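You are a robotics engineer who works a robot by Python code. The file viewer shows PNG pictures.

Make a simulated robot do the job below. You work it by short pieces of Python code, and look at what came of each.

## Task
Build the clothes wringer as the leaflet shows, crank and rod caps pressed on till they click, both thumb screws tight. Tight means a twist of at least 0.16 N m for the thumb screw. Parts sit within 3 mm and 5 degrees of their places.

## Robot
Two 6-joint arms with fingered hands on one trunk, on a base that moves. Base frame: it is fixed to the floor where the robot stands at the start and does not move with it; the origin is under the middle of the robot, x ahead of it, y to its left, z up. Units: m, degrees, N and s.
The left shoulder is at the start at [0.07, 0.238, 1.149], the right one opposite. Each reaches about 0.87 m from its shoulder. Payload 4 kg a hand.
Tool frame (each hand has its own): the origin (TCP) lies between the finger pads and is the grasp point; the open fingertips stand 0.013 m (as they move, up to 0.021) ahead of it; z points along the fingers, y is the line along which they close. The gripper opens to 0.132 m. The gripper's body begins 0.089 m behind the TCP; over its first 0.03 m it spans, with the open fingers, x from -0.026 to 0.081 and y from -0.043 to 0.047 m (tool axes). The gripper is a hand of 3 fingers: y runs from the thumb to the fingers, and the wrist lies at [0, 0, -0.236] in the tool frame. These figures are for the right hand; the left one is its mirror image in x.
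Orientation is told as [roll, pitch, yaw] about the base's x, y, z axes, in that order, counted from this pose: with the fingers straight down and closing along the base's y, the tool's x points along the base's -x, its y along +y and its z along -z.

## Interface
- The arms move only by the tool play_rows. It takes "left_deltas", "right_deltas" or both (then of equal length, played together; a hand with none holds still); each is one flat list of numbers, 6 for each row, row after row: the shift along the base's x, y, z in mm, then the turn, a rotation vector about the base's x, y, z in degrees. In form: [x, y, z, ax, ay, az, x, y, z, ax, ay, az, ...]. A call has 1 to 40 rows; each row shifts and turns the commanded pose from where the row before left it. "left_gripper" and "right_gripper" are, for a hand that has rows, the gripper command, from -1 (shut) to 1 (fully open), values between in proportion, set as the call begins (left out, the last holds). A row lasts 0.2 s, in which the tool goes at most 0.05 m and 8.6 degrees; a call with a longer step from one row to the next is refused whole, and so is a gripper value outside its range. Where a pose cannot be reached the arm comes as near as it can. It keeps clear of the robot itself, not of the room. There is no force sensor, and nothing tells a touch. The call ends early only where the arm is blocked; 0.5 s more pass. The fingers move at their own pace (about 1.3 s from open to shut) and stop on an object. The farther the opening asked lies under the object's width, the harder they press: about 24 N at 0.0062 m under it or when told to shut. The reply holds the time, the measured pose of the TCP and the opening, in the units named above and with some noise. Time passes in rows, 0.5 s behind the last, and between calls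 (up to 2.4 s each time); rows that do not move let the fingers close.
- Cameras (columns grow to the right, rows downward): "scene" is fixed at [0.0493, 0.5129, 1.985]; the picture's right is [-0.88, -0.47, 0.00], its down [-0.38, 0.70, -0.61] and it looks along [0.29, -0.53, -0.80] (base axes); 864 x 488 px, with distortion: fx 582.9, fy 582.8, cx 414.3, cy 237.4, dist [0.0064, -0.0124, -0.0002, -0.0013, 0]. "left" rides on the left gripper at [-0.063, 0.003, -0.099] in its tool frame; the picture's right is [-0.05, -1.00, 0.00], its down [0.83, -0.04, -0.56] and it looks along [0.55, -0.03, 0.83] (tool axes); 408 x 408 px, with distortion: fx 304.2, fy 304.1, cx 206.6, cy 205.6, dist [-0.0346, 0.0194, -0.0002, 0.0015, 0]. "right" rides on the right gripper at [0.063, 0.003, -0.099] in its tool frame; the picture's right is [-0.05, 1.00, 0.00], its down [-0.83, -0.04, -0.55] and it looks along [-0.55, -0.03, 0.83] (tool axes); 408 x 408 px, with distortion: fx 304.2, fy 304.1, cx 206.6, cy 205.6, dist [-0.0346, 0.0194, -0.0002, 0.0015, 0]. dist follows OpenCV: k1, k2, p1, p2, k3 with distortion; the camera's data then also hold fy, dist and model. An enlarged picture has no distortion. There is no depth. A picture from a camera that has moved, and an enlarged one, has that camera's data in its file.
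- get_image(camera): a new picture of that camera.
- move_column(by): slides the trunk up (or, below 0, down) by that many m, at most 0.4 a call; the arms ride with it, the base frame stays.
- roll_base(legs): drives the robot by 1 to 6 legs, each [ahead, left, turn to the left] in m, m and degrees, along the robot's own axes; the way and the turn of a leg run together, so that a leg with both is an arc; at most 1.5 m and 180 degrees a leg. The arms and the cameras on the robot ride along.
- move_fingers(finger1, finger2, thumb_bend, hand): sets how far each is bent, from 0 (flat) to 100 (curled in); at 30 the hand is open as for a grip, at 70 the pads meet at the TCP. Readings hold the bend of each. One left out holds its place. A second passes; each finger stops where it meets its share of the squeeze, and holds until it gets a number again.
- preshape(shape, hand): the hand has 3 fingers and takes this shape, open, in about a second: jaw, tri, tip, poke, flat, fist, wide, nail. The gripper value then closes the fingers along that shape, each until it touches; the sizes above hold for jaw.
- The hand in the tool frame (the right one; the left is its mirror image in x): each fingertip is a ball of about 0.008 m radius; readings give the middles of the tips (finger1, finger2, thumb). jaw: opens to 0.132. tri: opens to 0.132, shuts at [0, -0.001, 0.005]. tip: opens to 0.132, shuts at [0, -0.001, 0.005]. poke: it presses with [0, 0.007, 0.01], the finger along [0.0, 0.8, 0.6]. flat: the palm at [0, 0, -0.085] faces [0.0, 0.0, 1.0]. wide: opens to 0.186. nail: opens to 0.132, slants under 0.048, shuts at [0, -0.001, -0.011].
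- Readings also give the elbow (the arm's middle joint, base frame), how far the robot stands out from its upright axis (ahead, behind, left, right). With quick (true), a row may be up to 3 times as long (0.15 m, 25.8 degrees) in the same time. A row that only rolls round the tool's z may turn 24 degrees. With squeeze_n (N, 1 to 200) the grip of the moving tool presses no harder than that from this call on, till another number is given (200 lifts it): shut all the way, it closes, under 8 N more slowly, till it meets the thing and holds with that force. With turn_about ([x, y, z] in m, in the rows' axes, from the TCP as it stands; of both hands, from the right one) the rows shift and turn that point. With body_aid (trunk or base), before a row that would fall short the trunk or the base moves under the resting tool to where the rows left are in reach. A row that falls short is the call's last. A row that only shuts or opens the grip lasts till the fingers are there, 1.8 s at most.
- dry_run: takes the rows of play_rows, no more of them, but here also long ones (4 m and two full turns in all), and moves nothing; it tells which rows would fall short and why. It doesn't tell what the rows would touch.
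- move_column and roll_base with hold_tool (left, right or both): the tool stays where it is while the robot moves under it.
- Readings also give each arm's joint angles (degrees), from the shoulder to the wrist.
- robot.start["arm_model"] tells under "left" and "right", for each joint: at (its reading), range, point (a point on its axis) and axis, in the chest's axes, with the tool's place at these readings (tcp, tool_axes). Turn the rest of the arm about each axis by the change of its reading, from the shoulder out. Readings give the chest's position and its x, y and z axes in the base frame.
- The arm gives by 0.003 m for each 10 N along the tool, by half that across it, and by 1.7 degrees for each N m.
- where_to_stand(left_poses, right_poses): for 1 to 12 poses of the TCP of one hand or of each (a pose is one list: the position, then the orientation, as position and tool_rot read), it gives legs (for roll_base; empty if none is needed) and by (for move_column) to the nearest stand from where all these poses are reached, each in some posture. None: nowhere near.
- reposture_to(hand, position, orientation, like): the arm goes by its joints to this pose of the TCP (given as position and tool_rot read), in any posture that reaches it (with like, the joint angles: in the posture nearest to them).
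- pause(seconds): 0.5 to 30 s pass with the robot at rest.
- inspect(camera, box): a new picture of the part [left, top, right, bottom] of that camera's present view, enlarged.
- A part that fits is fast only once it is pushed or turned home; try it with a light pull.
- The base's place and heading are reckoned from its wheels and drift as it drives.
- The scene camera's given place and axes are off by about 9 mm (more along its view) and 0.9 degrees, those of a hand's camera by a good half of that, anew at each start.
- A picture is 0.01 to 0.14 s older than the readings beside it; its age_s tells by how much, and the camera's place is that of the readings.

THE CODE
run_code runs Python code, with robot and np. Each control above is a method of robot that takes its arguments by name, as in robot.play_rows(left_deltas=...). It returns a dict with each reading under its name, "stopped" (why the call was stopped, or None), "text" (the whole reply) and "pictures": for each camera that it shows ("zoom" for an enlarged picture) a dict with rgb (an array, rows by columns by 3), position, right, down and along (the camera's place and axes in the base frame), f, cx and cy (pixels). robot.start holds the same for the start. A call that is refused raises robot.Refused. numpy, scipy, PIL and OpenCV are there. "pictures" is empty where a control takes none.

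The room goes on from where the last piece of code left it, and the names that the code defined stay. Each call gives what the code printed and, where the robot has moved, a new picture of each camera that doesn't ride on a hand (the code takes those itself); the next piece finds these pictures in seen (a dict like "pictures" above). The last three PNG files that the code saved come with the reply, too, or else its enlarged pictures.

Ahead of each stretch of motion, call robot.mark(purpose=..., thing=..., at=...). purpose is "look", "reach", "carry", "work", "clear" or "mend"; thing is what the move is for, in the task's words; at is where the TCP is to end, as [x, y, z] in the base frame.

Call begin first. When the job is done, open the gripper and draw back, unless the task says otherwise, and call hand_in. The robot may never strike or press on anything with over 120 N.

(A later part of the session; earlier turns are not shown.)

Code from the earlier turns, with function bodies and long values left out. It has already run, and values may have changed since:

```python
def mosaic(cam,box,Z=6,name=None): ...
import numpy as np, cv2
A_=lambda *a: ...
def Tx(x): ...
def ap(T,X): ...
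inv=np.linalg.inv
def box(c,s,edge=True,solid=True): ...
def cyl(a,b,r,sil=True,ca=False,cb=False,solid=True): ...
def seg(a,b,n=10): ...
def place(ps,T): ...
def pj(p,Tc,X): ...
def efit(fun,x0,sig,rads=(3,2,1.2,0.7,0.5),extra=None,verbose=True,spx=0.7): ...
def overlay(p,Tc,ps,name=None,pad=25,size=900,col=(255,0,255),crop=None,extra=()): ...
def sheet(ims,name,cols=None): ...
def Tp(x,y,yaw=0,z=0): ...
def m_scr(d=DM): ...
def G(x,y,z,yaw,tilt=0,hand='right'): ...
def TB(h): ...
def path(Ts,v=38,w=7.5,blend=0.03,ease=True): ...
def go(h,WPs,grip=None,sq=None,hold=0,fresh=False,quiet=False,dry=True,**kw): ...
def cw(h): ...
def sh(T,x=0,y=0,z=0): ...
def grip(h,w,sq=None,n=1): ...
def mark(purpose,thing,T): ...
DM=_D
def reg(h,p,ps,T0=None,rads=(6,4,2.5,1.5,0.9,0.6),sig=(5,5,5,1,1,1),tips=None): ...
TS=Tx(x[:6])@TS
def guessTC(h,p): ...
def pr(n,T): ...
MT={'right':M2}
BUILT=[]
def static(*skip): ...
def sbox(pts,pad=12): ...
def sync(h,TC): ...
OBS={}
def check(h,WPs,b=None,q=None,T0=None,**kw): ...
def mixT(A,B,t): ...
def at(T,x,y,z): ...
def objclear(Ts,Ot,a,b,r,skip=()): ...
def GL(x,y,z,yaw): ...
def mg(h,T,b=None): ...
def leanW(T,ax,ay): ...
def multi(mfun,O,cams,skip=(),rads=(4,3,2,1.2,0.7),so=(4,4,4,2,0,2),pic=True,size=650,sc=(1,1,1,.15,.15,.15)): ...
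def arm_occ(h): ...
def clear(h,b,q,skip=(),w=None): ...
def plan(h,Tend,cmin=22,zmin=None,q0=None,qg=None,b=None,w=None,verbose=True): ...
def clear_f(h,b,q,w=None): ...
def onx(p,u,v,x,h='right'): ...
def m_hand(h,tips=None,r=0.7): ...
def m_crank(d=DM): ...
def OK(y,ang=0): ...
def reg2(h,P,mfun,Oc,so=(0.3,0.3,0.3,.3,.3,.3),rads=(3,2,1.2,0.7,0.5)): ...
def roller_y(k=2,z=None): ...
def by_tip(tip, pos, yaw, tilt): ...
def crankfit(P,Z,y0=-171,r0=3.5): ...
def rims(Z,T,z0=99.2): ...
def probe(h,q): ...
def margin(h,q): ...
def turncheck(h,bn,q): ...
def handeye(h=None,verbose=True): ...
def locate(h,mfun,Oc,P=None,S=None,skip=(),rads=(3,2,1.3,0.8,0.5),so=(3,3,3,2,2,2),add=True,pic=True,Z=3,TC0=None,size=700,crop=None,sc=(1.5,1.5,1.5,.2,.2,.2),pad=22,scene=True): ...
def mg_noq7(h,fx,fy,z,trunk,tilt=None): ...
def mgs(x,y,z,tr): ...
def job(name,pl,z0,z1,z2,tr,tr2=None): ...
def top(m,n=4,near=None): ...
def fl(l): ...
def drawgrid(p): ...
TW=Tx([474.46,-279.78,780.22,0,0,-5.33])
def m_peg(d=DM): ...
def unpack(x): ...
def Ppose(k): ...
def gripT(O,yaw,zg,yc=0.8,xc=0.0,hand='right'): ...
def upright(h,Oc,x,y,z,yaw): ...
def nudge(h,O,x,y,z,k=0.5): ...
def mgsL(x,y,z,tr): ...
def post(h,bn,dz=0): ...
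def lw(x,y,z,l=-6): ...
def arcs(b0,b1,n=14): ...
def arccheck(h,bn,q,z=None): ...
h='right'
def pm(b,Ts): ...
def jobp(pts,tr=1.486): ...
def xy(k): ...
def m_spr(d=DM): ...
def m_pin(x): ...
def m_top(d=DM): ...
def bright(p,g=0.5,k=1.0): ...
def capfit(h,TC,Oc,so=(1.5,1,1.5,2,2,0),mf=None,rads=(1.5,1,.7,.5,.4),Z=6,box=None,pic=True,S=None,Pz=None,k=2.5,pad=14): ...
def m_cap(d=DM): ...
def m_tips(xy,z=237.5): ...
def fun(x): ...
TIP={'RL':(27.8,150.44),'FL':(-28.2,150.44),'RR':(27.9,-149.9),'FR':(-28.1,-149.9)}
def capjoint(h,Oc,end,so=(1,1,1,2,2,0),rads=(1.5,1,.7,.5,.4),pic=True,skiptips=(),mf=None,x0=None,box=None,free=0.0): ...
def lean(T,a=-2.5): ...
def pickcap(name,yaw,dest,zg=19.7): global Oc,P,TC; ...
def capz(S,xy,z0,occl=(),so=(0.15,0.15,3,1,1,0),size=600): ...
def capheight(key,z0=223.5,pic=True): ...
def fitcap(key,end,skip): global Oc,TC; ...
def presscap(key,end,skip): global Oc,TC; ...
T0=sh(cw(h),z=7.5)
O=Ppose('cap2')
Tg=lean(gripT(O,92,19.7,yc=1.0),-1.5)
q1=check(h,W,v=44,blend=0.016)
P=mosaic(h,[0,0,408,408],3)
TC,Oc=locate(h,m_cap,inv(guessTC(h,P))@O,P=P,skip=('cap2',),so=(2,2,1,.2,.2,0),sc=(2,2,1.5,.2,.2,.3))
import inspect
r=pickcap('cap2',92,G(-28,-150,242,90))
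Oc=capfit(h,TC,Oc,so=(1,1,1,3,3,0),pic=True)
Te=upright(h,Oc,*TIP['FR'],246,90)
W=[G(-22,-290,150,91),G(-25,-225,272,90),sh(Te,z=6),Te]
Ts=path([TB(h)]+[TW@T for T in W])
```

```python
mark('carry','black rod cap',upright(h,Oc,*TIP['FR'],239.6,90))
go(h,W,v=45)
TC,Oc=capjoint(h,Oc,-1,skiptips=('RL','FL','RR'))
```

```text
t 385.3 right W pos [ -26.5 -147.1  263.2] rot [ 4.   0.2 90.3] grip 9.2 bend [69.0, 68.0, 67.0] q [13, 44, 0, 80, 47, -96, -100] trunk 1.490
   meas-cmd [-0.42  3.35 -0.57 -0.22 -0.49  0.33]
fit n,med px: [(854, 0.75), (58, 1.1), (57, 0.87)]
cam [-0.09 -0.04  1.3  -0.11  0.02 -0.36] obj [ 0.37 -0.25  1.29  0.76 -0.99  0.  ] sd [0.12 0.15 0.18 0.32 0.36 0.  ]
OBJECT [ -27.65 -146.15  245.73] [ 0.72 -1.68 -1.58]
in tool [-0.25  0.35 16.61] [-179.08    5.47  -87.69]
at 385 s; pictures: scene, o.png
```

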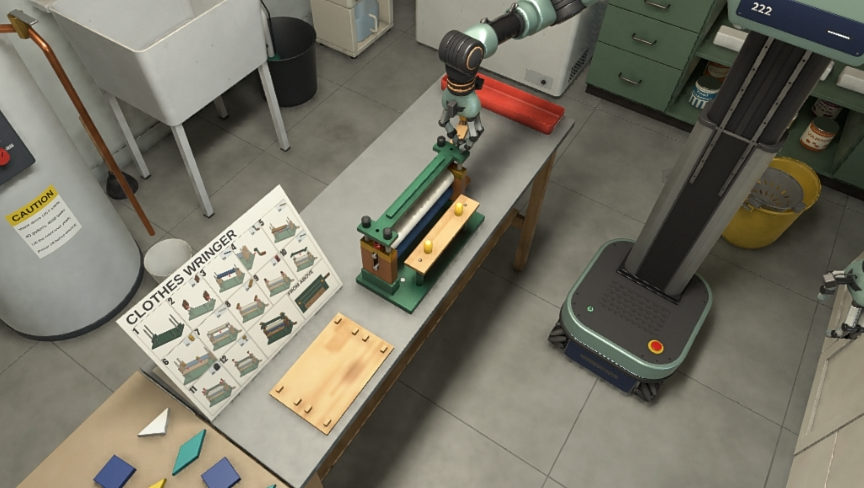

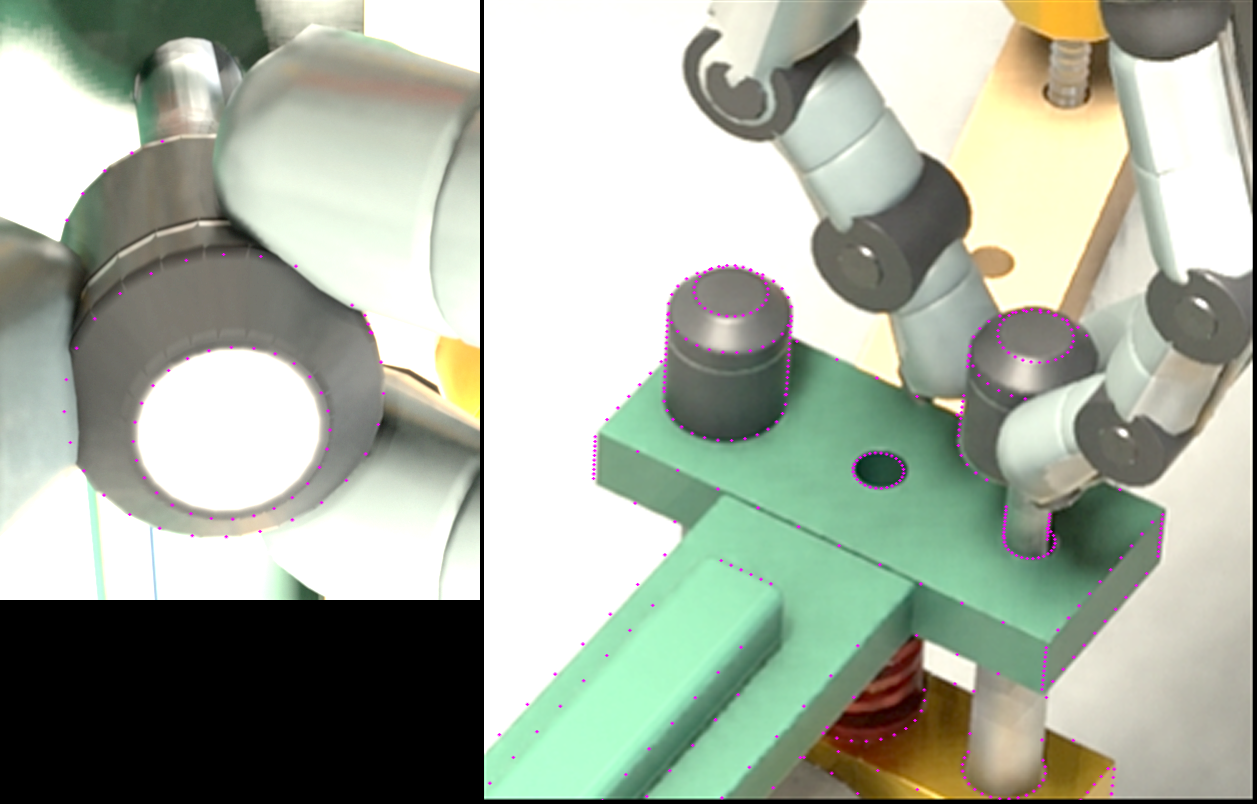

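```python
r=fitcap('FR',-1,('RL','FL','RR'));print(r)
```

```text
t 386.1 right W pos [ -24.5 -151.9  256.5] rot [ 5.1  0.6 90.5] grip 9.2 bend [69.0, 68.0, 67.0] q [12, 44, 0, 78, 48, -96, -101] trunk 1.489
   meas-cmd [ 1.62  2.08 -1.14 -0.08 -0.75  0.53]
fit n,med px: [(780, 0.73), (58, 1.04), (61, 0.7)]
cam [ 1.34  0.03 -0.29 -0.17 -0.08 -0.35] obj [-0.12 -0.37  0.38 -0.52  0.66  0.  ] sd [0.11 0.13 0.15 0.28 0.35 0.  ]
OBJECT [ -27.91 -152.25  240.91] [-0.18  0.08 -1.51]
in tool [ 0.13  0.52 16.25] [-179.6     4.81  -87.7 ]
not true yet
fit n,med px: [(771, 0.73), (58, 0.99), (61, 0.68)]
cam [ 1.32  0.   -0.27 -0.18 -0.08 -0.35] obj [-0.06 -0.04  0.02 -0.09  0.19  0.  ] sd [0.11 0.13 0.15 0.27 0.35 0.  ]
OBJECT [ -27.96 -152.3   240.91] [-0.26  0.28 -1.51]
in tool [ 0.17  0.58 16.23] [-179.7     4.62  -87.7 ]
False
at 386 s; pictures: scene, n.png, o.png
```

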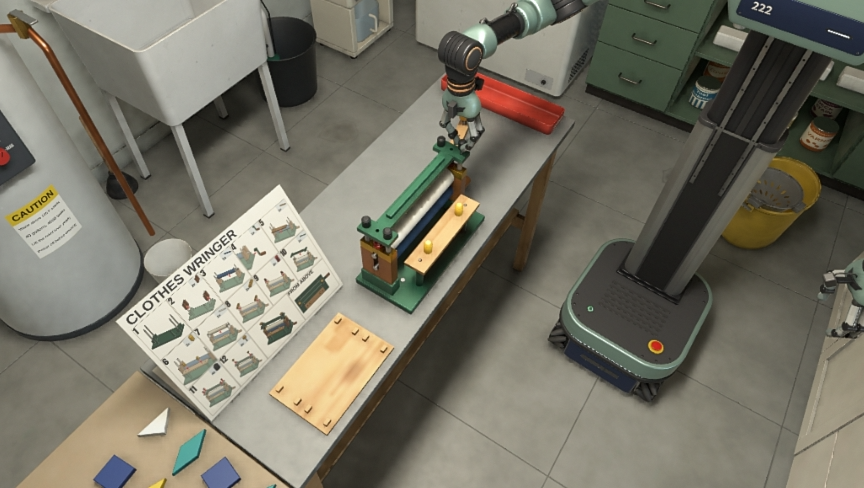

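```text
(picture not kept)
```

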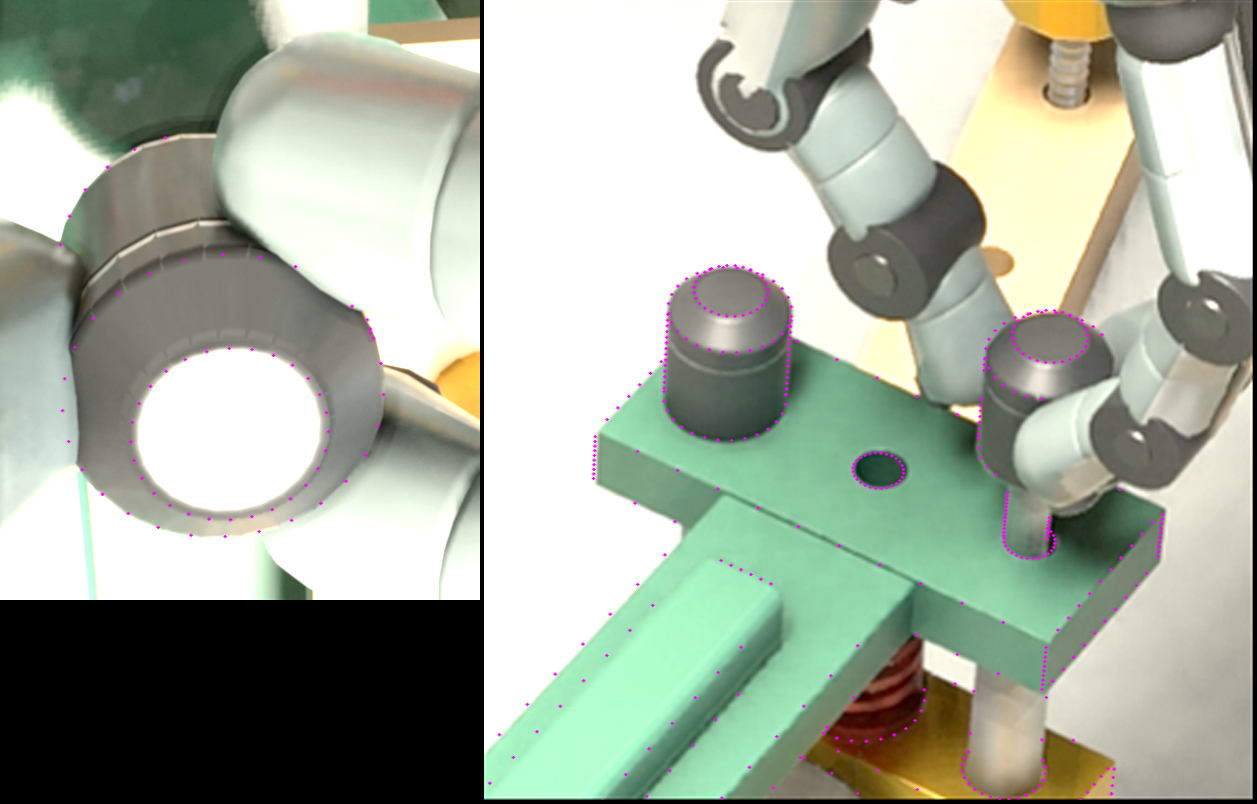

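```python
go(h,[sh(cw(h),-0.1,2.2,-1.5)],v=4)
TC,Oc=capjoint(h,Oc,-1,skiptips=('RL','FL','RR'))
```

```text
t 387.0 right W pos [ -26.7 -149.7  254.8] rot [ 5.2  0.5 90.4] grip 9.1 bend [69.0, 68.0, 67.0] q [13, 44, 0, 78, 48, -96, -102] trunk 1.489
   meas-cmd [-0.48  2.1  -1.34  0.02 -0.65  0.43]
fit n,med px: [(768, 0.73), (57, 0.85), (61, 0.64)]
cam [ 0.37 -1.5   0.47 -0.2  -0.02 -0.38] obj [ 0.04 -0.14  0.23 -0.   -0.01  0.  ] sd [0.1  0.13 0.15 0.27 0.32 0.  ]
OBJECT [ -28.76 -151.03  237.38] [-0.24  0.32 -1.56]
in tool [ 0.31  0.57 16.  ] [-179.7     4.63  -87.7 ]
at 387 s; pictures: scene, o.png
```

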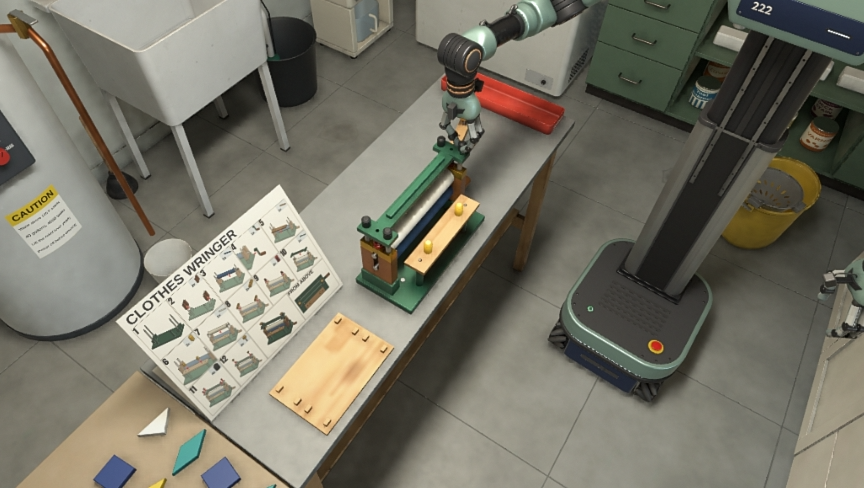

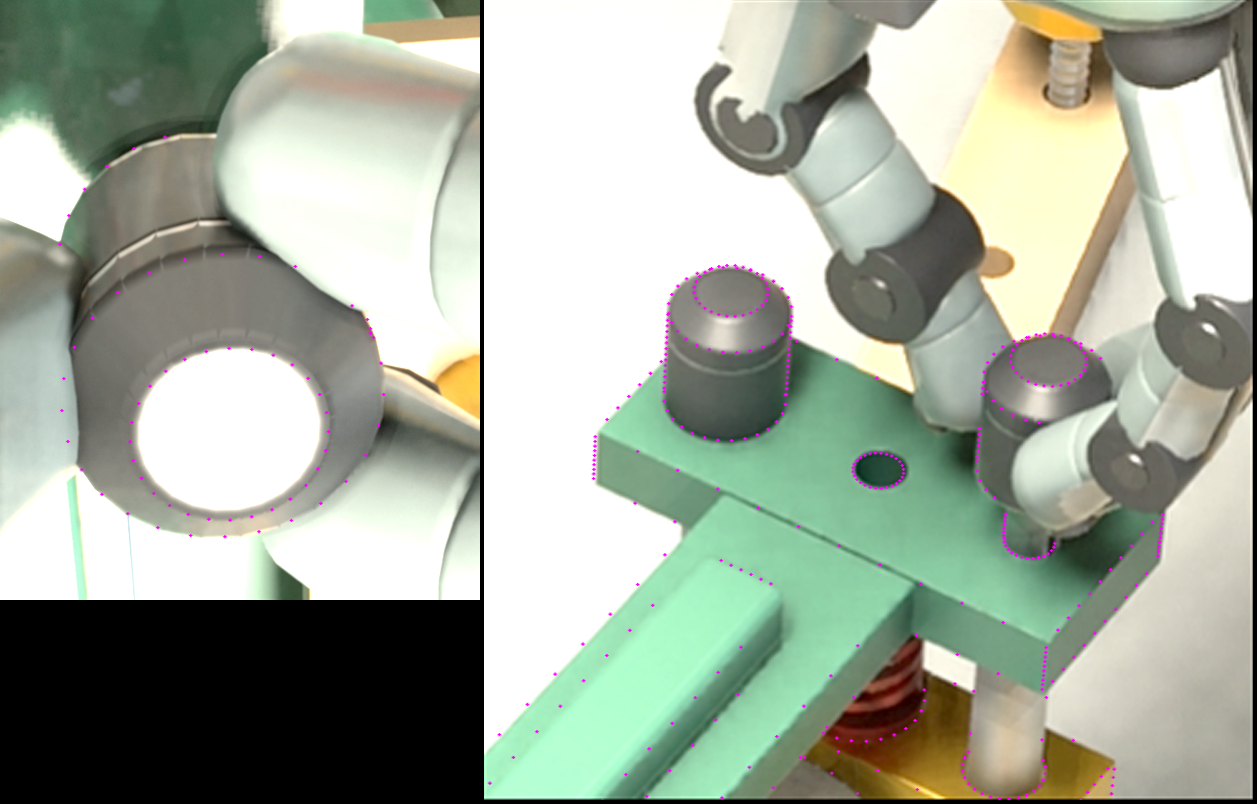

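```python
r=presscap('FR',-1,('RL','FL','RR'));print(r)
```

```text
t 388.2 right W pos [ -24.5 -147.9  243.3] rot [ 5.4  0.6 90.5] grip 9.1 bend [69.0, 68.0, 67.0] q [14, 43, 0, 76, 46, -95, -103] trunk 1.489
   meas-cmd [ 1.15  2.99 -1.96 -0.08 -0.45  0.53]
fit n,med px: [(740, 0.72), (58, 0.81), (59, 0.48)]
cam [ 1.51 -0.63 -0.98 -0.24 -0.25 -0.39] obj [ 0.12 -0.17  0.13 -0.46 -0.39  0.  ] sd [0.1  0.13 0.15 0.27 0.32 0.  ]
OBJECT [ -27.74 -149.52  228.46] [-0.74 -0.08 -1.55]
in tool [ 0.48  0.47 15.86] [179.84   5.02 -87.7 ]
t 389.5 right W pos [ -24.1 -149.3  238.6] rot [ 5.   0.3 90.4] grip 10.2 bend [69.0, 68.0, 67.0] q [14, 42, 0, 74, 45, -94, -104] trunk 1.491
   meas-cmd [ 1.57  1.62  8.1   0.22 -0.84  0.43]
fit n,med px: [(54, 0.42)]
cap [ -28.09 -149.89  222.93] [ 0.01 -0.01 -0.  ]
[0.13 0.14 0.33 0.47 0.45 0.  ]
True
at 390 s; pictures: scene, n.png, o.png
```

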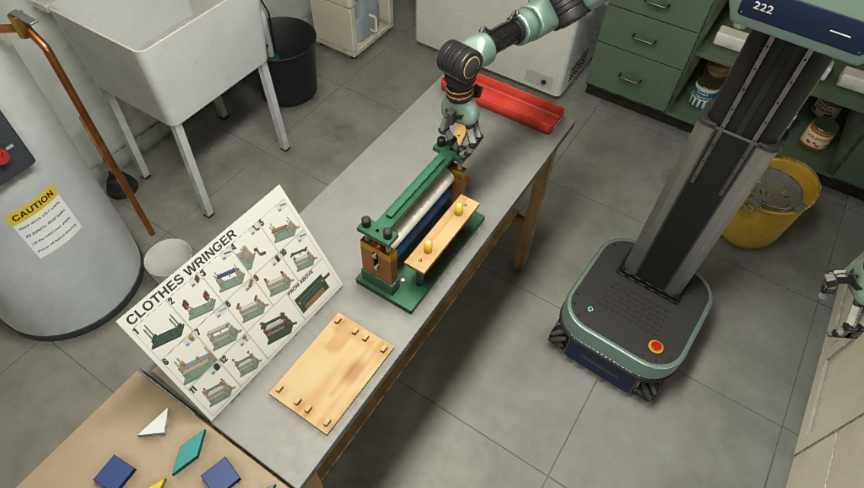

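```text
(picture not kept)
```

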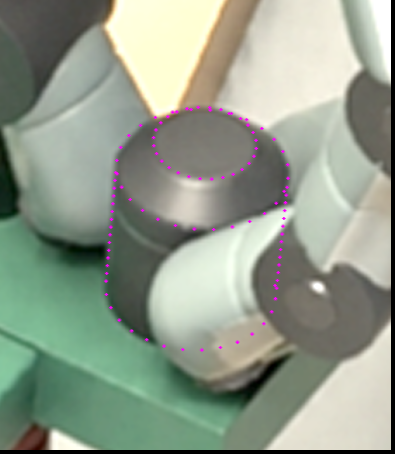

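```python
mark('clear','black rod cap',sh(cw(h),z=33.5))
go(h,[sh(cw(h),z=7.5)],v=8)
grip(h,38)
go(h,[sh(cw(h),z=26)],v=14)
ims=[capheight(k) for k in ('FR','RR','FL','RL')]
sheet(ims,'o.png')
print([ (type(b),len(b)) for b in BUILT][-4:], BUILT[-1])
```

```text
t 390.2 right W pos [ -24.1 -149.2  239.1] rot [ 5.2  0.7 90.6] grip 10.2 bend [69.0, 68.0, 67.0] q [13, 42, 0, 75, 46, -94, -104] trunk 1.490
   meas-cmd [ 1.56  1.72  1.1  -0.18 -0.65  0.63]
t 391.7 right W pos [ -26.2 -148.6  238.6] rot [ 5.1  0.5 90.5] grip 44.2 bend [58.0, 58.0, 55.0] q [13, 42, 0, 75, 46, -94, -103] trunk 1.489
   tips [[12.9, 26.3, 4.9], [-12.5, 28.0, 5.3], [-0.1, -32.4, 2.2]]
t 392.8 right W pos [ -24.5 -148.4  263.8] rot [ 5.2  0.5 90.4] grip 38.1 bend [58.0, 59.0, 59.0] q [14, 44, 0, 78, 48, -97, -101] trunk 1.490
   meas-cmd [ 1.19  2.49 -0.2   0.02 -0.65  0.43]
fit n,med px: [(84, 0.3)]
cap [ -28.09 -149.89  222.93] [0.03 0.04 0.  ]
[0.12 0.14 0.29 0.46 0.43 0.  ]
fit n,med px: [(98, 0.27)]
cap [  27.87 -149.91  222.82] [ 0.03 -0.01 -0.  ]
[0.12 0.14 0.28 0.46 0.42 0.  ]
fit n,med px: [(100, 0.32)]
cap [-28.22 150.43 223.17] [ 0.04 -0.05 -0.  ]
[0.12 0.13 0.35 0.44 0.42 0.  ]
fit n,med px: [(100, 0.32)]
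cap [ 27.74 150.39 223.15] [ 0.1  -0.08 -0.  ]
[0.13 0.13 0.34 0.44 0.43 0.  ]
[(<class 'tuple'>, 2), (<class 'tuple'>, 2), (<class 'tuple'>, 2), (<class 'tuple'>, 2)] (<function m_cap at 0x7f3d6a4c4e00>, array([[ 1.    ,  0.    ,  0.    ,  0.0279],
       [ 0.    ,  1.    ,  0.    , -0.1499],
       [ 0.    ,  0.    ,  1.    ,  0.2231],
       [ 0.    ,  0.    ,  0.    ,  1.    ]]))
at 393 s; pictures: scene, o.png
```

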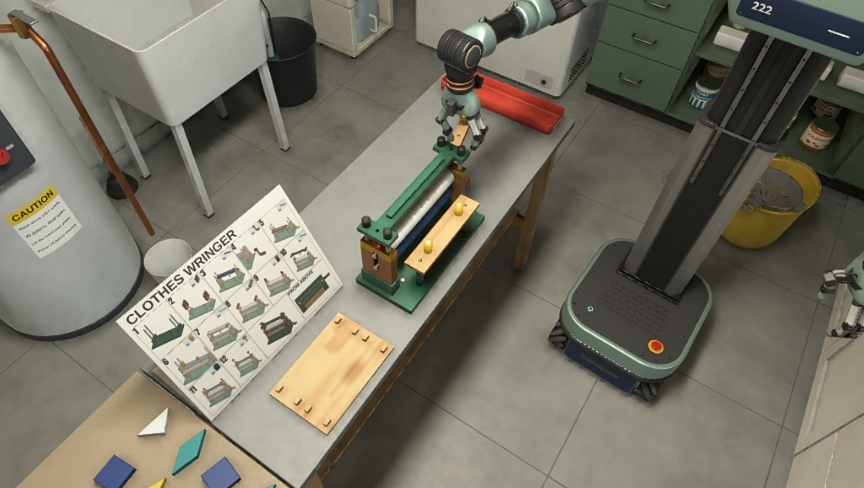

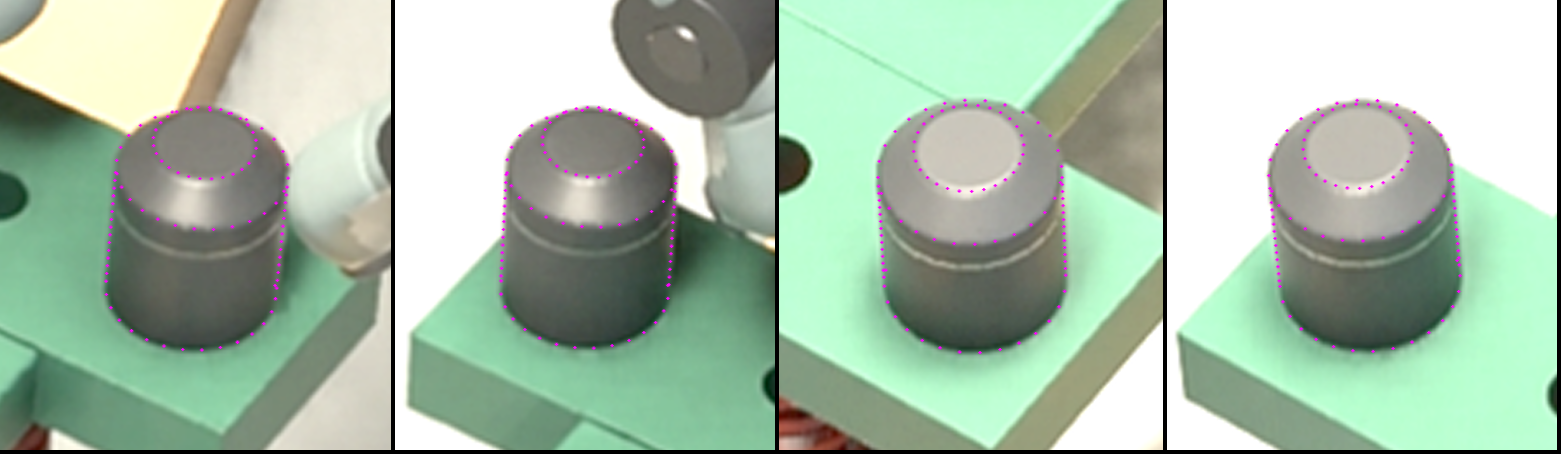

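```python
BUILT.append((m_cap,Tp(*TIP['FR'],0,223.0)))
OBS['capFR']=np.array([[-28.,-150,230,10],[-28,-150,237,10]])
S1=mosaic('scene',[440,90,490,150],6)
S2=mosaic('scene',[195,340,270,410],6)
S3=mosaic('scene',[250,265,335,350],6)
from PIL import Image
def im(p,size): 
    I=Image.fromarray(p['rgb']);s=size/max(I.size);return I.resize((int(I.size[0]*s),int(I.size[1]*s)),Image.LANCZOS)
im(S1,800).save('a.png');im(S2,900).save('b.png');im(S3,900).save('c.png')
print(DM)
```

```text
{'bL': np.float64(83.72374648395883), 'bW': np.float64(23.701940151811893), 'bH': np.float64(89.41509553228519), 'bS': np.float64(13.844055997814387), 'bD': np.float64(56.73894608771093), 'bh': np.float64(6.52480529427043), 'pL': 83.8, 'pW': 23.8, 'pH': np.float64(21.375313734080873), 'ph': 6.75, 'dL': np.float64(249.60734047439618), 'dW': np.float64(53.549806016894046), 'dH': np.float64(9.334233880242262), 'dh': np.float64(3.7651074986055604), 'd2': np.float64(67.47374797180656), 'tL': np.float64(83.77775409964647), 'tW': np.float64(35.74210431855126), 'tH': np.float64(11.290536608167205), 'th': np.float64(4.007124092890734), 'tB': np.float64(35.67188631472994), 'sr': np.float64(10.841020010307274), 'sH': np.float64(35.2777841273273), 'cr': np.float64(9.736799776981059), 'cH': np.float64(22.972162401364418), 'gr': np.float64(9.886481450539444), 'gH': np.float64(31.998374308153206), 'kr': np.float64(15.41313362455697), 'k0': np.float64(48.21334826177583), 'k1': np.float64(62.593295402508595), 'RR': np.float64(23.935197014965585), 'RL': np.float64(269.14038530579444), 'Rz': np.float64(31.46828066421409), 'Ra': np.float64(6.15629734507102), 'Re': np.float64(166.6844023741131), 'uR': np.float64(12.743430531844734), 'uL': np.float64(24.182766372903803), 'uA': np.float64(70.3015758539396), 'uT': np.float64(7.488653529791029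), 'uH': np.float64(12.883093415109359), 'uE': 52, 'c0': 168, 'c1': 176, 'cR': 10, 'cE': 191.7, 'uW': np.float64(14.215751939375066), 'uX': 0, 'uS': np.float64(6.266006432193937), 'uO': np.float64(0.21854237362430734), 'uN': np.float64(-0.2872947432025279), 'gC': np.float64(26.25265044741288), 'gt': np.float64(5.452179360883322), 'cC': np.float64(18.91359336040719), 'ct': np.float64(5.822136983920452), 'tT': np.float64(11.30937849140036), 'rW': np.float64(16.163548046735947), 'rH': np.float64(21.65946071680938), 'rL': np.float64(219.4411620913074), 'cG': 14.8}
at 393 s; pictures: a.png, b.png, c.png
```

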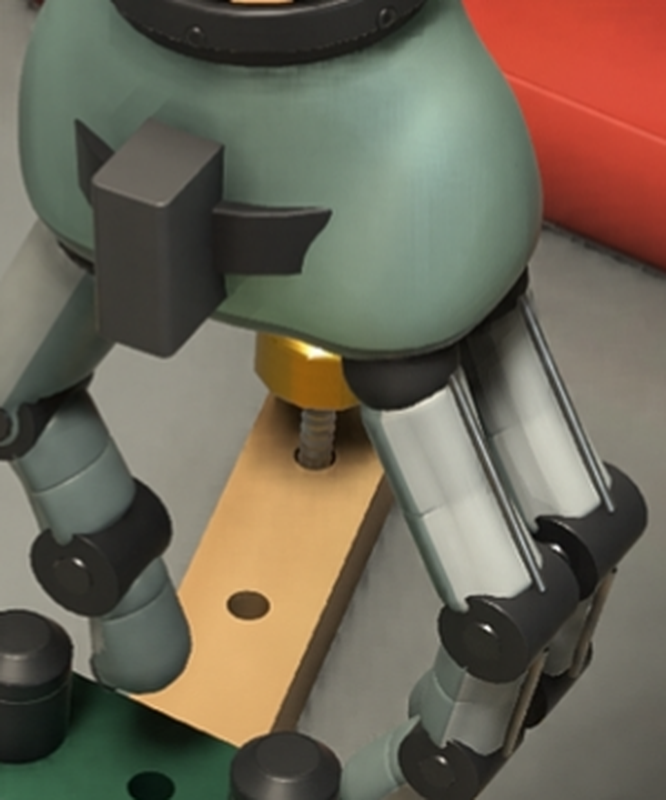

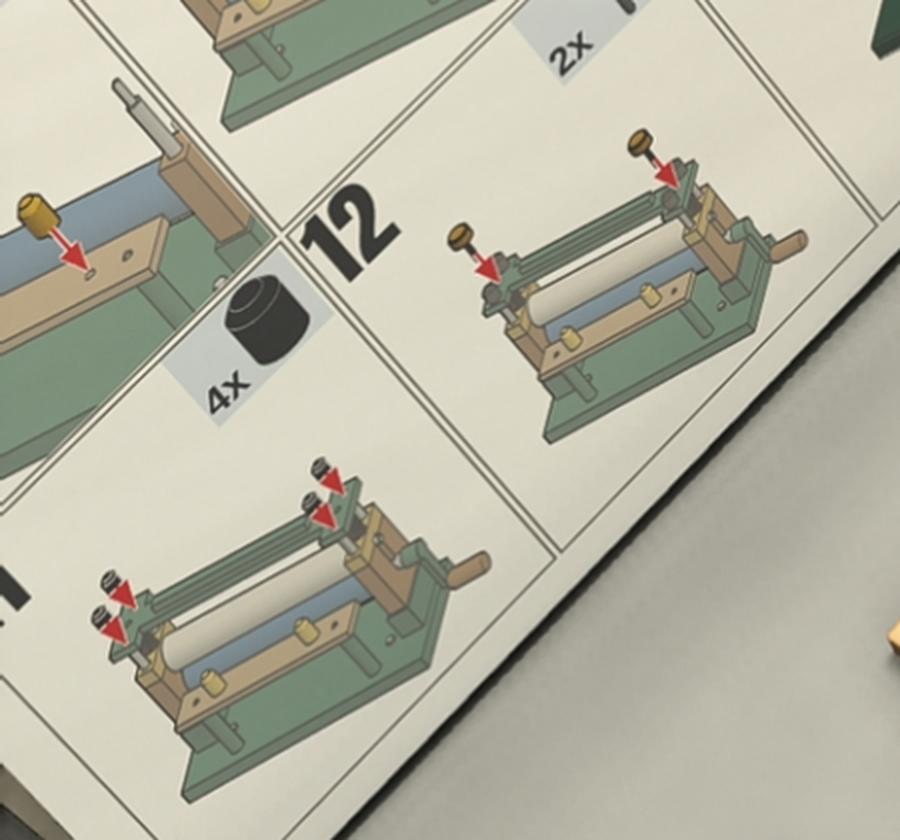

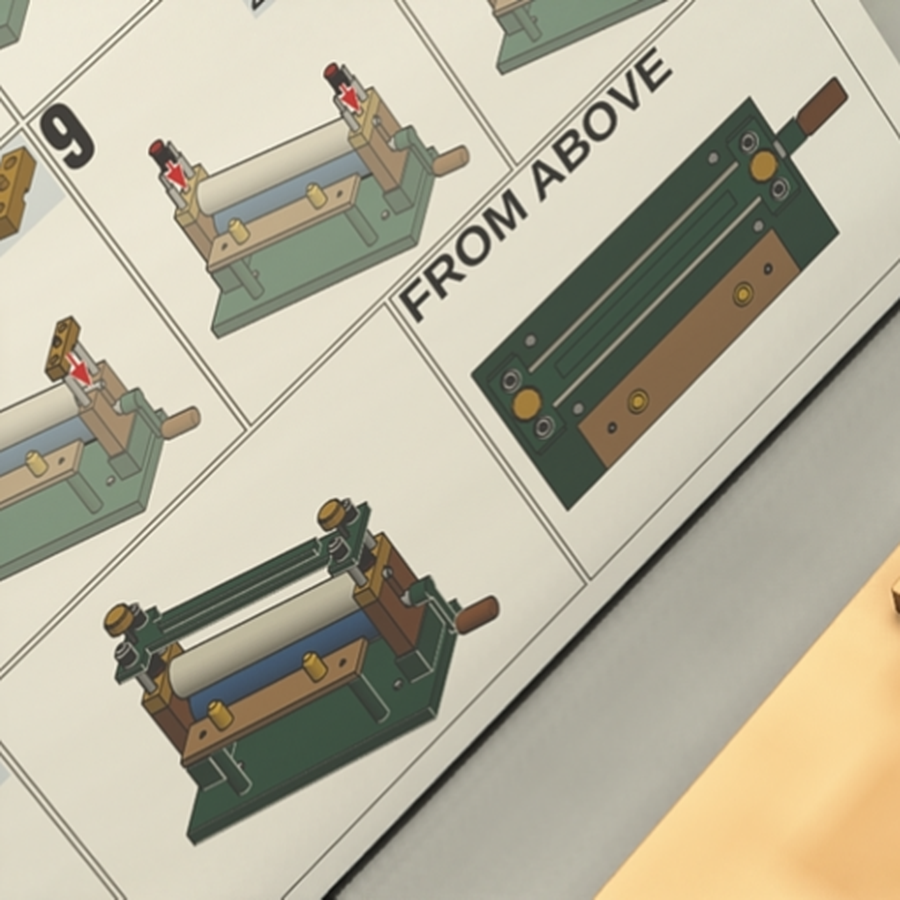

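```python
import dis
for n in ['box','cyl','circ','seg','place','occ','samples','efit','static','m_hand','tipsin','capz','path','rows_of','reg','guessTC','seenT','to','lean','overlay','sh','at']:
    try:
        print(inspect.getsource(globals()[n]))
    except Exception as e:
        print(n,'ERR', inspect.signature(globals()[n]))
print(seg((0,0,0),(1,0,0)))
print(cyl((0,0,0),(0,0,1),2,ca=True))
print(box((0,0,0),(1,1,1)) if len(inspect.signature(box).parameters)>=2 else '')
```

```text
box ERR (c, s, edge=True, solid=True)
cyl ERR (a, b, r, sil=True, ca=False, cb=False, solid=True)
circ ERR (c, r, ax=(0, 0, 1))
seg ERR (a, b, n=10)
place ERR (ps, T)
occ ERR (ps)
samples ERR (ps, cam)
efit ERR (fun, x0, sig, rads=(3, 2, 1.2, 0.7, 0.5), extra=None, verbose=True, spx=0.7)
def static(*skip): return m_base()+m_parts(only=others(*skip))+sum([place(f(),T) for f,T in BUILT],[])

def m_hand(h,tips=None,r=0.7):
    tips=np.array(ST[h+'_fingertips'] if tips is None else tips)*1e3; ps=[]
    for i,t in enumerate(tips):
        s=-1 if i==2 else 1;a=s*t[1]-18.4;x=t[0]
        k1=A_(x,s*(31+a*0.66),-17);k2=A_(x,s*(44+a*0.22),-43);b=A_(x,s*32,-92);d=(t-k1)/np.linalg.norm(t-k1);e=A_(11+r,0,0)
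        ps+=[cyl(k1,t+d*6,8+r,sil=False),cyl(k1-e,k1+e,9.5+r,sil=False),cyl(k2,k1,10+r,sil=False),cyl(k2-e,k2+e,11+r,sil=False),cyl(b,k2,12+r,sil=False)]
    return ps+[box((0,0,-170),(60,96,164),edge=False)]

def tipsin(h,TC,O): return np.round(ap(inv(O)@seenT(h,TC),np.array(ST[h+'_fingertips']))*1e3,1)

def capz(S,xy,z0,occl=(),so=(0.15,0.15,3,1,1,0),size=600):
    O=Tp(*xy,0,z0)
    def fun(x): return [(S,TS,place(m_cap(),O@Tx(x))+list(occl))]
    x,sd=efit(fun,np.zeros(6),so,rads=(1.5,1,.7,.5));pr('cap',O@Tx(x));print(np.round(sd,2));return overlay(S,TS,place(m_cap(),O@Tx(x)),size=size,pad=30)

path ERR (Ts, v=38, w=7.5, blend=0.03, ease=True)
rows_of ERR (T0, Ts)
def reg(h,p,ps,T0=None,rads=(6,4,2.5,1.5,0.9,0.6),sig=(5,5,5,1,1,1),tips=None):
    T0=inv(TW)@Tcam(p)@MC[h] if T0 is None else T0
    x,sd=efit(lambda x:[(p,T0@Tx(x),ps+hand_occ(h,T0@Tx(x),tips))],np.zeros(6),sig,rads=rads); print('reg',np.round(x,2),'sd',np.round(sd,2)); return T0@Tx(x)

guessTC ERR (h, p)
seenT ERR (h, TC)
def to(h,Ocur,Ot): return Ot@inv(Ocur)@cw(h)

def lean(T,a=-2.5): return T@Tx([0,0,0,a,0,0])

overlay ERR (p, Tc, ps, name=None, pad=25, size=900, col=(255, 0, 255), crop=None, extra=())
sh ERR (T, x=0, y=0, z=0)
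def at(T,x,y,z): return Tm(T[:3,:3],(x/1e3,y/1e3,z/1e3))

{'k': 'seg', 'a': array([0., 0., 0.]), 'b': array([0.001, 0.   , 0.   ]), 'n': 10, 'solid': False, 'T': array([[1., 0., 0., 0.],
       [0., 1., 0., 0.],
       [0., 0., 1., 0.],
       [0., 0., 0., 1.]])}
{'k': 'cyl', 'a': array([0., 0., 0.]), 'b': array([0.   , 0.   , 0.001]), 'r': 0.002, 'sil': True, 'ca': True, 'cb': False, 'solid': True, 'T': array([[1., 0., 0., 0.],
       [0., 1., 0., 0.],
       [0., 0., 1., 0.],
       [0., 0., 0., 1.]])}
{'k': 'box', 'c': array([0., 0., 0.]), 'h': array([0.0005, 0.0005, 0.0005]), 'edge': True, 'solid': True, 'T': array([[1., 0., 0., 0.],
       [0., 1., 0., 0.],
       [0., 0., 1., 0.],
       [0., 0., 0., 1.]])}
at 393 s; pictures: none, as the robot has not moved
```

```python
P=mosaic(h,[0,0,408,408],3)
TC=reg(h,P,static(),T0=guessTC(h,P),rads=(4,2.5,1.5,.9,.6),sig=(2,2,2,.25,.25,.4));sync(h,TC)
W=[G(-18,-175,278,90),G(95,-390,165,90),lean(G(125,-447,92,90),-1.5)]
check(h,W)
mark('reach','thumb screw',G(125,-447,60,90))
go(h,W,grip=50,v=45)
P=mosaic(h,[0,0,408,408],3)
TC,Oc=locate(h,m_scr,inv(guessTC(h,P))@Ppose('scr1'),P=P,skip=('scr1',),so=(3,3,1.5,1,1,0),sc=(3,3,2,.25,.25,.5),rads=(6,4,3,2,1.3,.8,.5),add=False)
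```

```text
fit n,med px: [(984, 0.79)]
reg [ 1.74 -1.05 -0.69 -0.08 -0.2  -0.43] sd [0.1  0.1  0.1  0.02 0.03 0.02]
rows 12 min margin 19 at row 7 [-47, 80, 0, 82, 88, -42, -105] max step 9 end q [-29, 57, 0, 55, 82, -49, -134] clearance ((10, 'fingers', 'capRR'), 0)
t 395.3 right W pos [ 125.6 -446.6   92.6] rot [ 2.1  0.2 89.7] grip 50.3 bend [55.0, 55.0, 55.0] q [-28, 57, 0, 55, 83, -50, -135] trunk 1.491
   meas-cmd [ 0.57  0.38  0.64 -0.2   0.6  -0.27]
fit n,med px: [(87, 0.8), (38, 2.03)]
cam [ 1.29  1.6   0.01  0.13 -0.01 -0.07] sd [0.64 0.35 0.44 0.09 0.19 0.21] 
obj [ 0.16  3.75 -0.69 -0.31 -0.07  0.  ] sd [0.69 0.92 0.6  0.84 0.69 0.  ]
OBJECT [ 124.04 -442.36    0.12] [-0.44 -0.11  0.06]
at 395 s; pictures: scene, o.png
```

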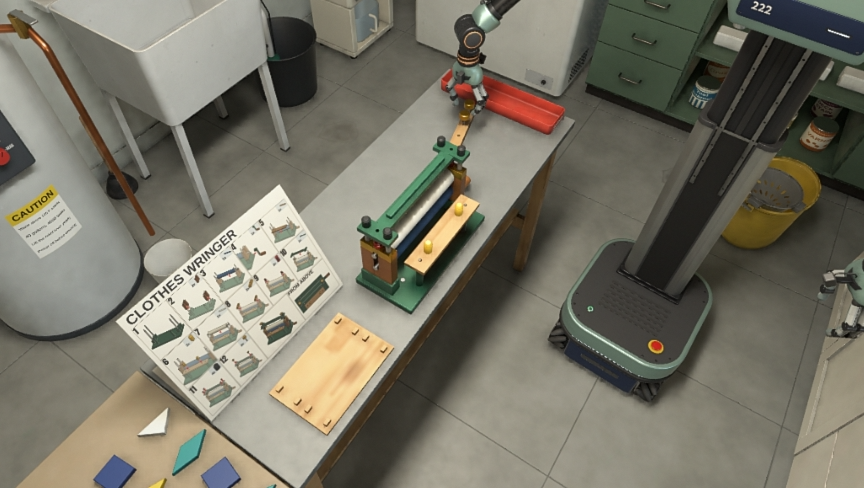

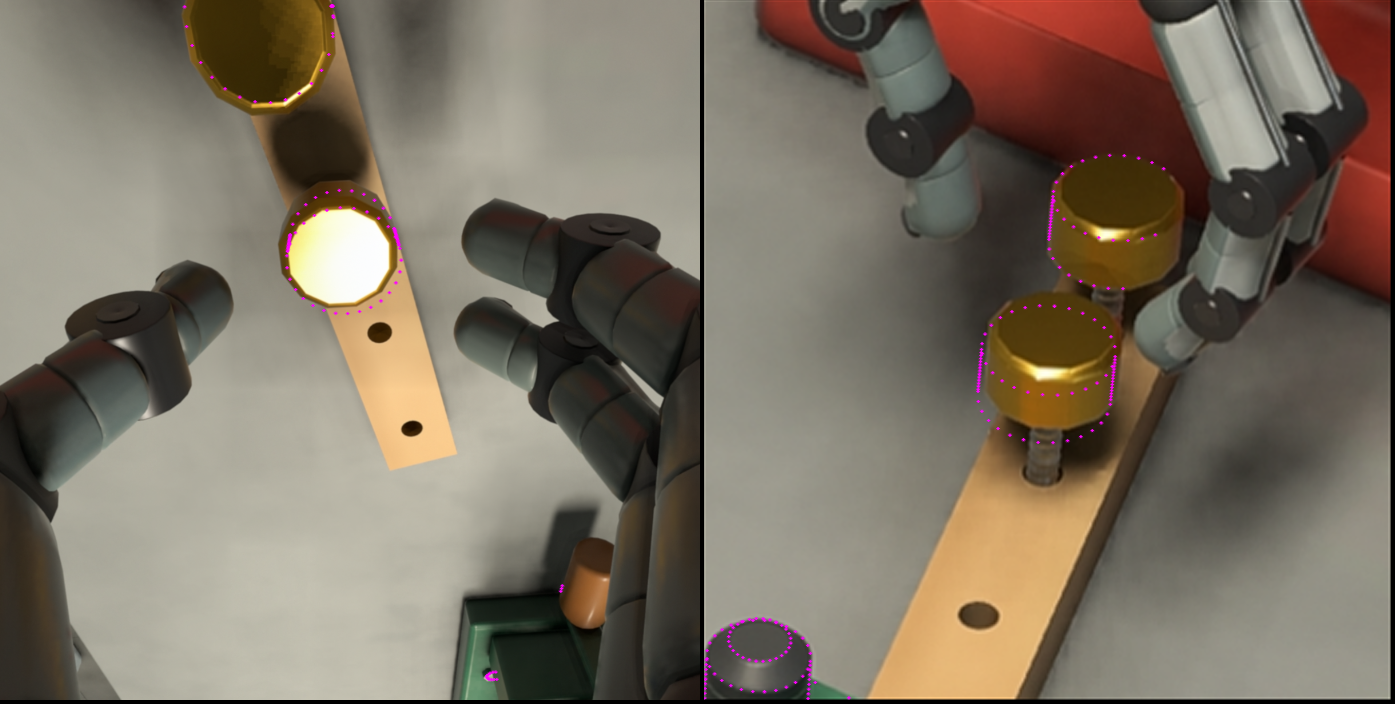

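```python
Pz=mosaic(h,[145,90,250,195],6)
Sz=mosaic('scene',sbox(np.array([[110,-430,15],[150,-510,70],[150,-430,15],[110,-510,70]])/1e3,4),6)
print(Pz['rgb'].shape,Sz['rgb'].shape)
im(bright(Pz,0.7,1.2),900).save('a.png');im(bright(Sz,0.8,1.3),1000).save('b.png')
```

```text
(630, 630, 3) (252, 204, 3)
at 395 s; pictures: a.png, b.png
```

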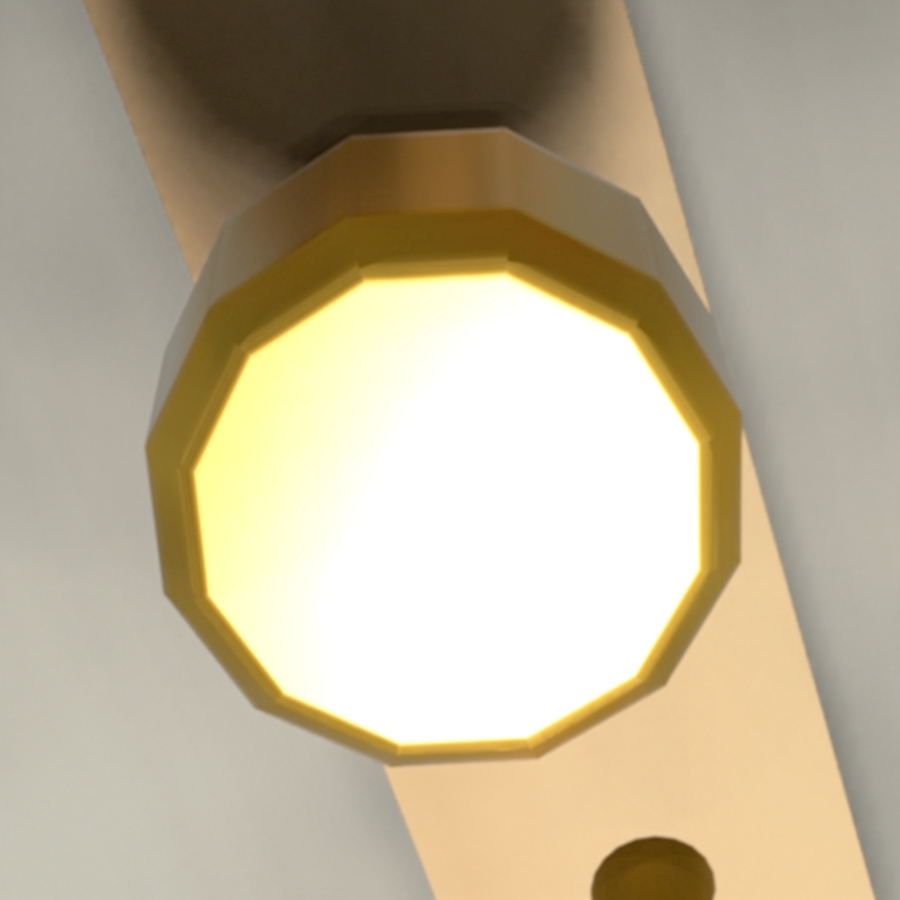

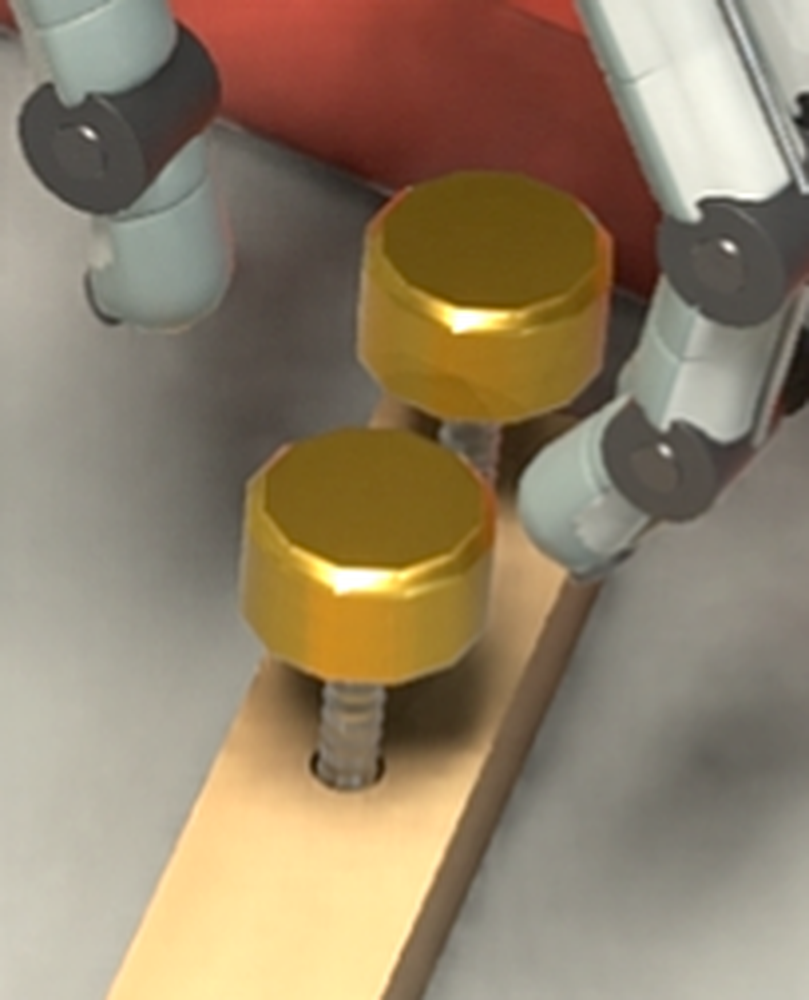

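```python
from scipy.optimize import least_squares
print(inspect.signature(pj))
KD=dict(R=16.0,rt=13.8,c=2.5,H=16.0,rs=3.4,L=44.0)
def ring(r,z): return [A_(r*np.cos(a),r*np.sin(a),z) for a in np.radians(np.arange(12)*30+15)]
def m_knob(d=None,shaft=True,tip=True,top=True):
    d=d or KD;ps=[];k=np.cos(np.radians(15))
    for r,z in ([(d['rt'],0)] if top else [])+[(d['R'],-d['c']),(d['R'],-d['H'])]:
        v=ring(r,z);ps+=[seg(v[i]*0.85+v[(i+1)%12]*0.15,v[i]*0.15+v[(i+1)%12]*0.85,n=4) for i in range(12)]
    ps+=[cyl((0,0,-d['H']+0.05),(0,0,-d['c']-0.05),d['R']*k-0.15,sil=False),cyl((0,0,-d['c']-0.05),(0,0,-0.1),d['rt']*k-0.15,sil=False)]
    if shaft: ps+=[cyl((0,0,-d['H']-d['L']),(0,0,-d['H']),d['rs'],ca=tip)]
    return ps
def prj(p,T,X):
    Y=ap(inv(T),np.atleast_2d(X));return np.c_[p['f']*Y[:,0]/Y[:,2]+p['cx'],p['f']*Y[:,1]/Y[:,2]+p['cy']]
top=np.array([(364,279),(508,273),(630,335),(699,443),(700,570),(636,678),(528,738),(399,744),(283,694),(208,597),(193,472),(250,354)])*0.7
out=np.array([(350,216),(516,208),(660,284),(741,412),(740,560),(665,684),(537,757),(390,765),(257,707),(165,594),(146,446),(212,309)])*0.7
bot=np.array([(352,135),(506,128),(640,198)])*0.7
TC0=guessTC(h,P)
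O0=Tp(125,-447,0,63)
q0=prj(Pz,TC0,ap(O0,np.array(ring(13.8,0))/1e3));print(np.round(q0/0.7))
```

```text
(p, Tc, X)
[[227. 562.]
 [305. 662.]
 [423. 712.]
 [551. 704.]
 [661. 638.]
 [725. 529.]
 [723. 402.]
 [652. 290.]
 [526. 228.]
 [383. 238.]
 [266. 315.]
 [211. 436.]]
at 395 s; pictures: none, as the robot has not moved
```

```python
idx=[(9-j)%12 for j in range(12)]
def res(x):
    O=O0@Tx(x[:6]);R,rt,c,H=x[6:10]
    a=prj(Pz,TC0,ap(O,np.array(ring(rt,0))/1e3))[idx]-top
    b=prj(Pz,TC0,ap(O,np.array(ring(R,-c))/1e3))[idx]-out
    d=prj(Pz,TC0,ap(O,np.array(ring(R,-H))/1e3))[idx[:3]]-bot
    e=prj(Sz,TS,ap(O,np.zeros((1,3))))[0]-np.array([372,499])*0.252
    return np.r_[a.ravel(),b.ravel(),d.ravel(),e*3,x[3:5]/1.0]
s=least_squares(res,np.r_[np.zeros(6),16,13.8,2.5,16]);print(np.round(s.x,2),np.abs(s.fun).max());pr('O',O0@Tx(s.x[:6]))
O1=O0@Tx(s.x[:6]);KD.update(R=s.x[6],rt=s.x[7],c=s.x[8],H=s.x[9])
Pzb=bright(Pz,0.7,1.0);Szb=bright(Sz,0.8,1.3)
def fun(x):
    d=dict(KD,R=KD['R']+x[6],rt=KD['rt']+x[7],c=KD['c']+x[8],H=KD['H']+x[9],rs=KD['rs']+x[10],L=26)
    O=O1@Tx(x[:6])
    return [(Pzb,TC0,place(m_knob(d,shaft=False),O)),(Szb,TS,place(m_knob(d,tip=False),O))]
x,sd=efit(fun,np.zeros(11),[1,1,1,1,1,1,.5,.5,.5,.5,.5],rads=(1,.7,.5,.4));print(np.round(x,2),np.round(sd,2));pr('O',O1@Tx(x[:6]))
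V=fun(x);sheet([overlay(*v,size=750,crop=[0,0,v[0]['rgb'].shape[1],v[0]['rgb'].shape[0]]) for v in V],'o.png')
```

```text
[ 1.22  1.13  2.12  0.03 -0.32 -0.85 16.05 13.53  2.19 16.29] 9.072298575610063
O [ 126.22 -445.87   65.12] [ 0.04 -0.32 -0.85]
fit n,med px: [(118, 0.38), (116, 1.3)]
[ 0.07 -0.14  0.28  0.17  0.07  0.01  0.01 -0.07  0.08  0.13  0.03] [0.03 0.08 0.19 0.29 0.23 0.56 0.04 0.04 0.12 0.29 0.4 ]
O [ 126.29 -446.01   65.4 ] [ 0.21 -0.25 -0.84]
at 395 s; pictures: o.png
```

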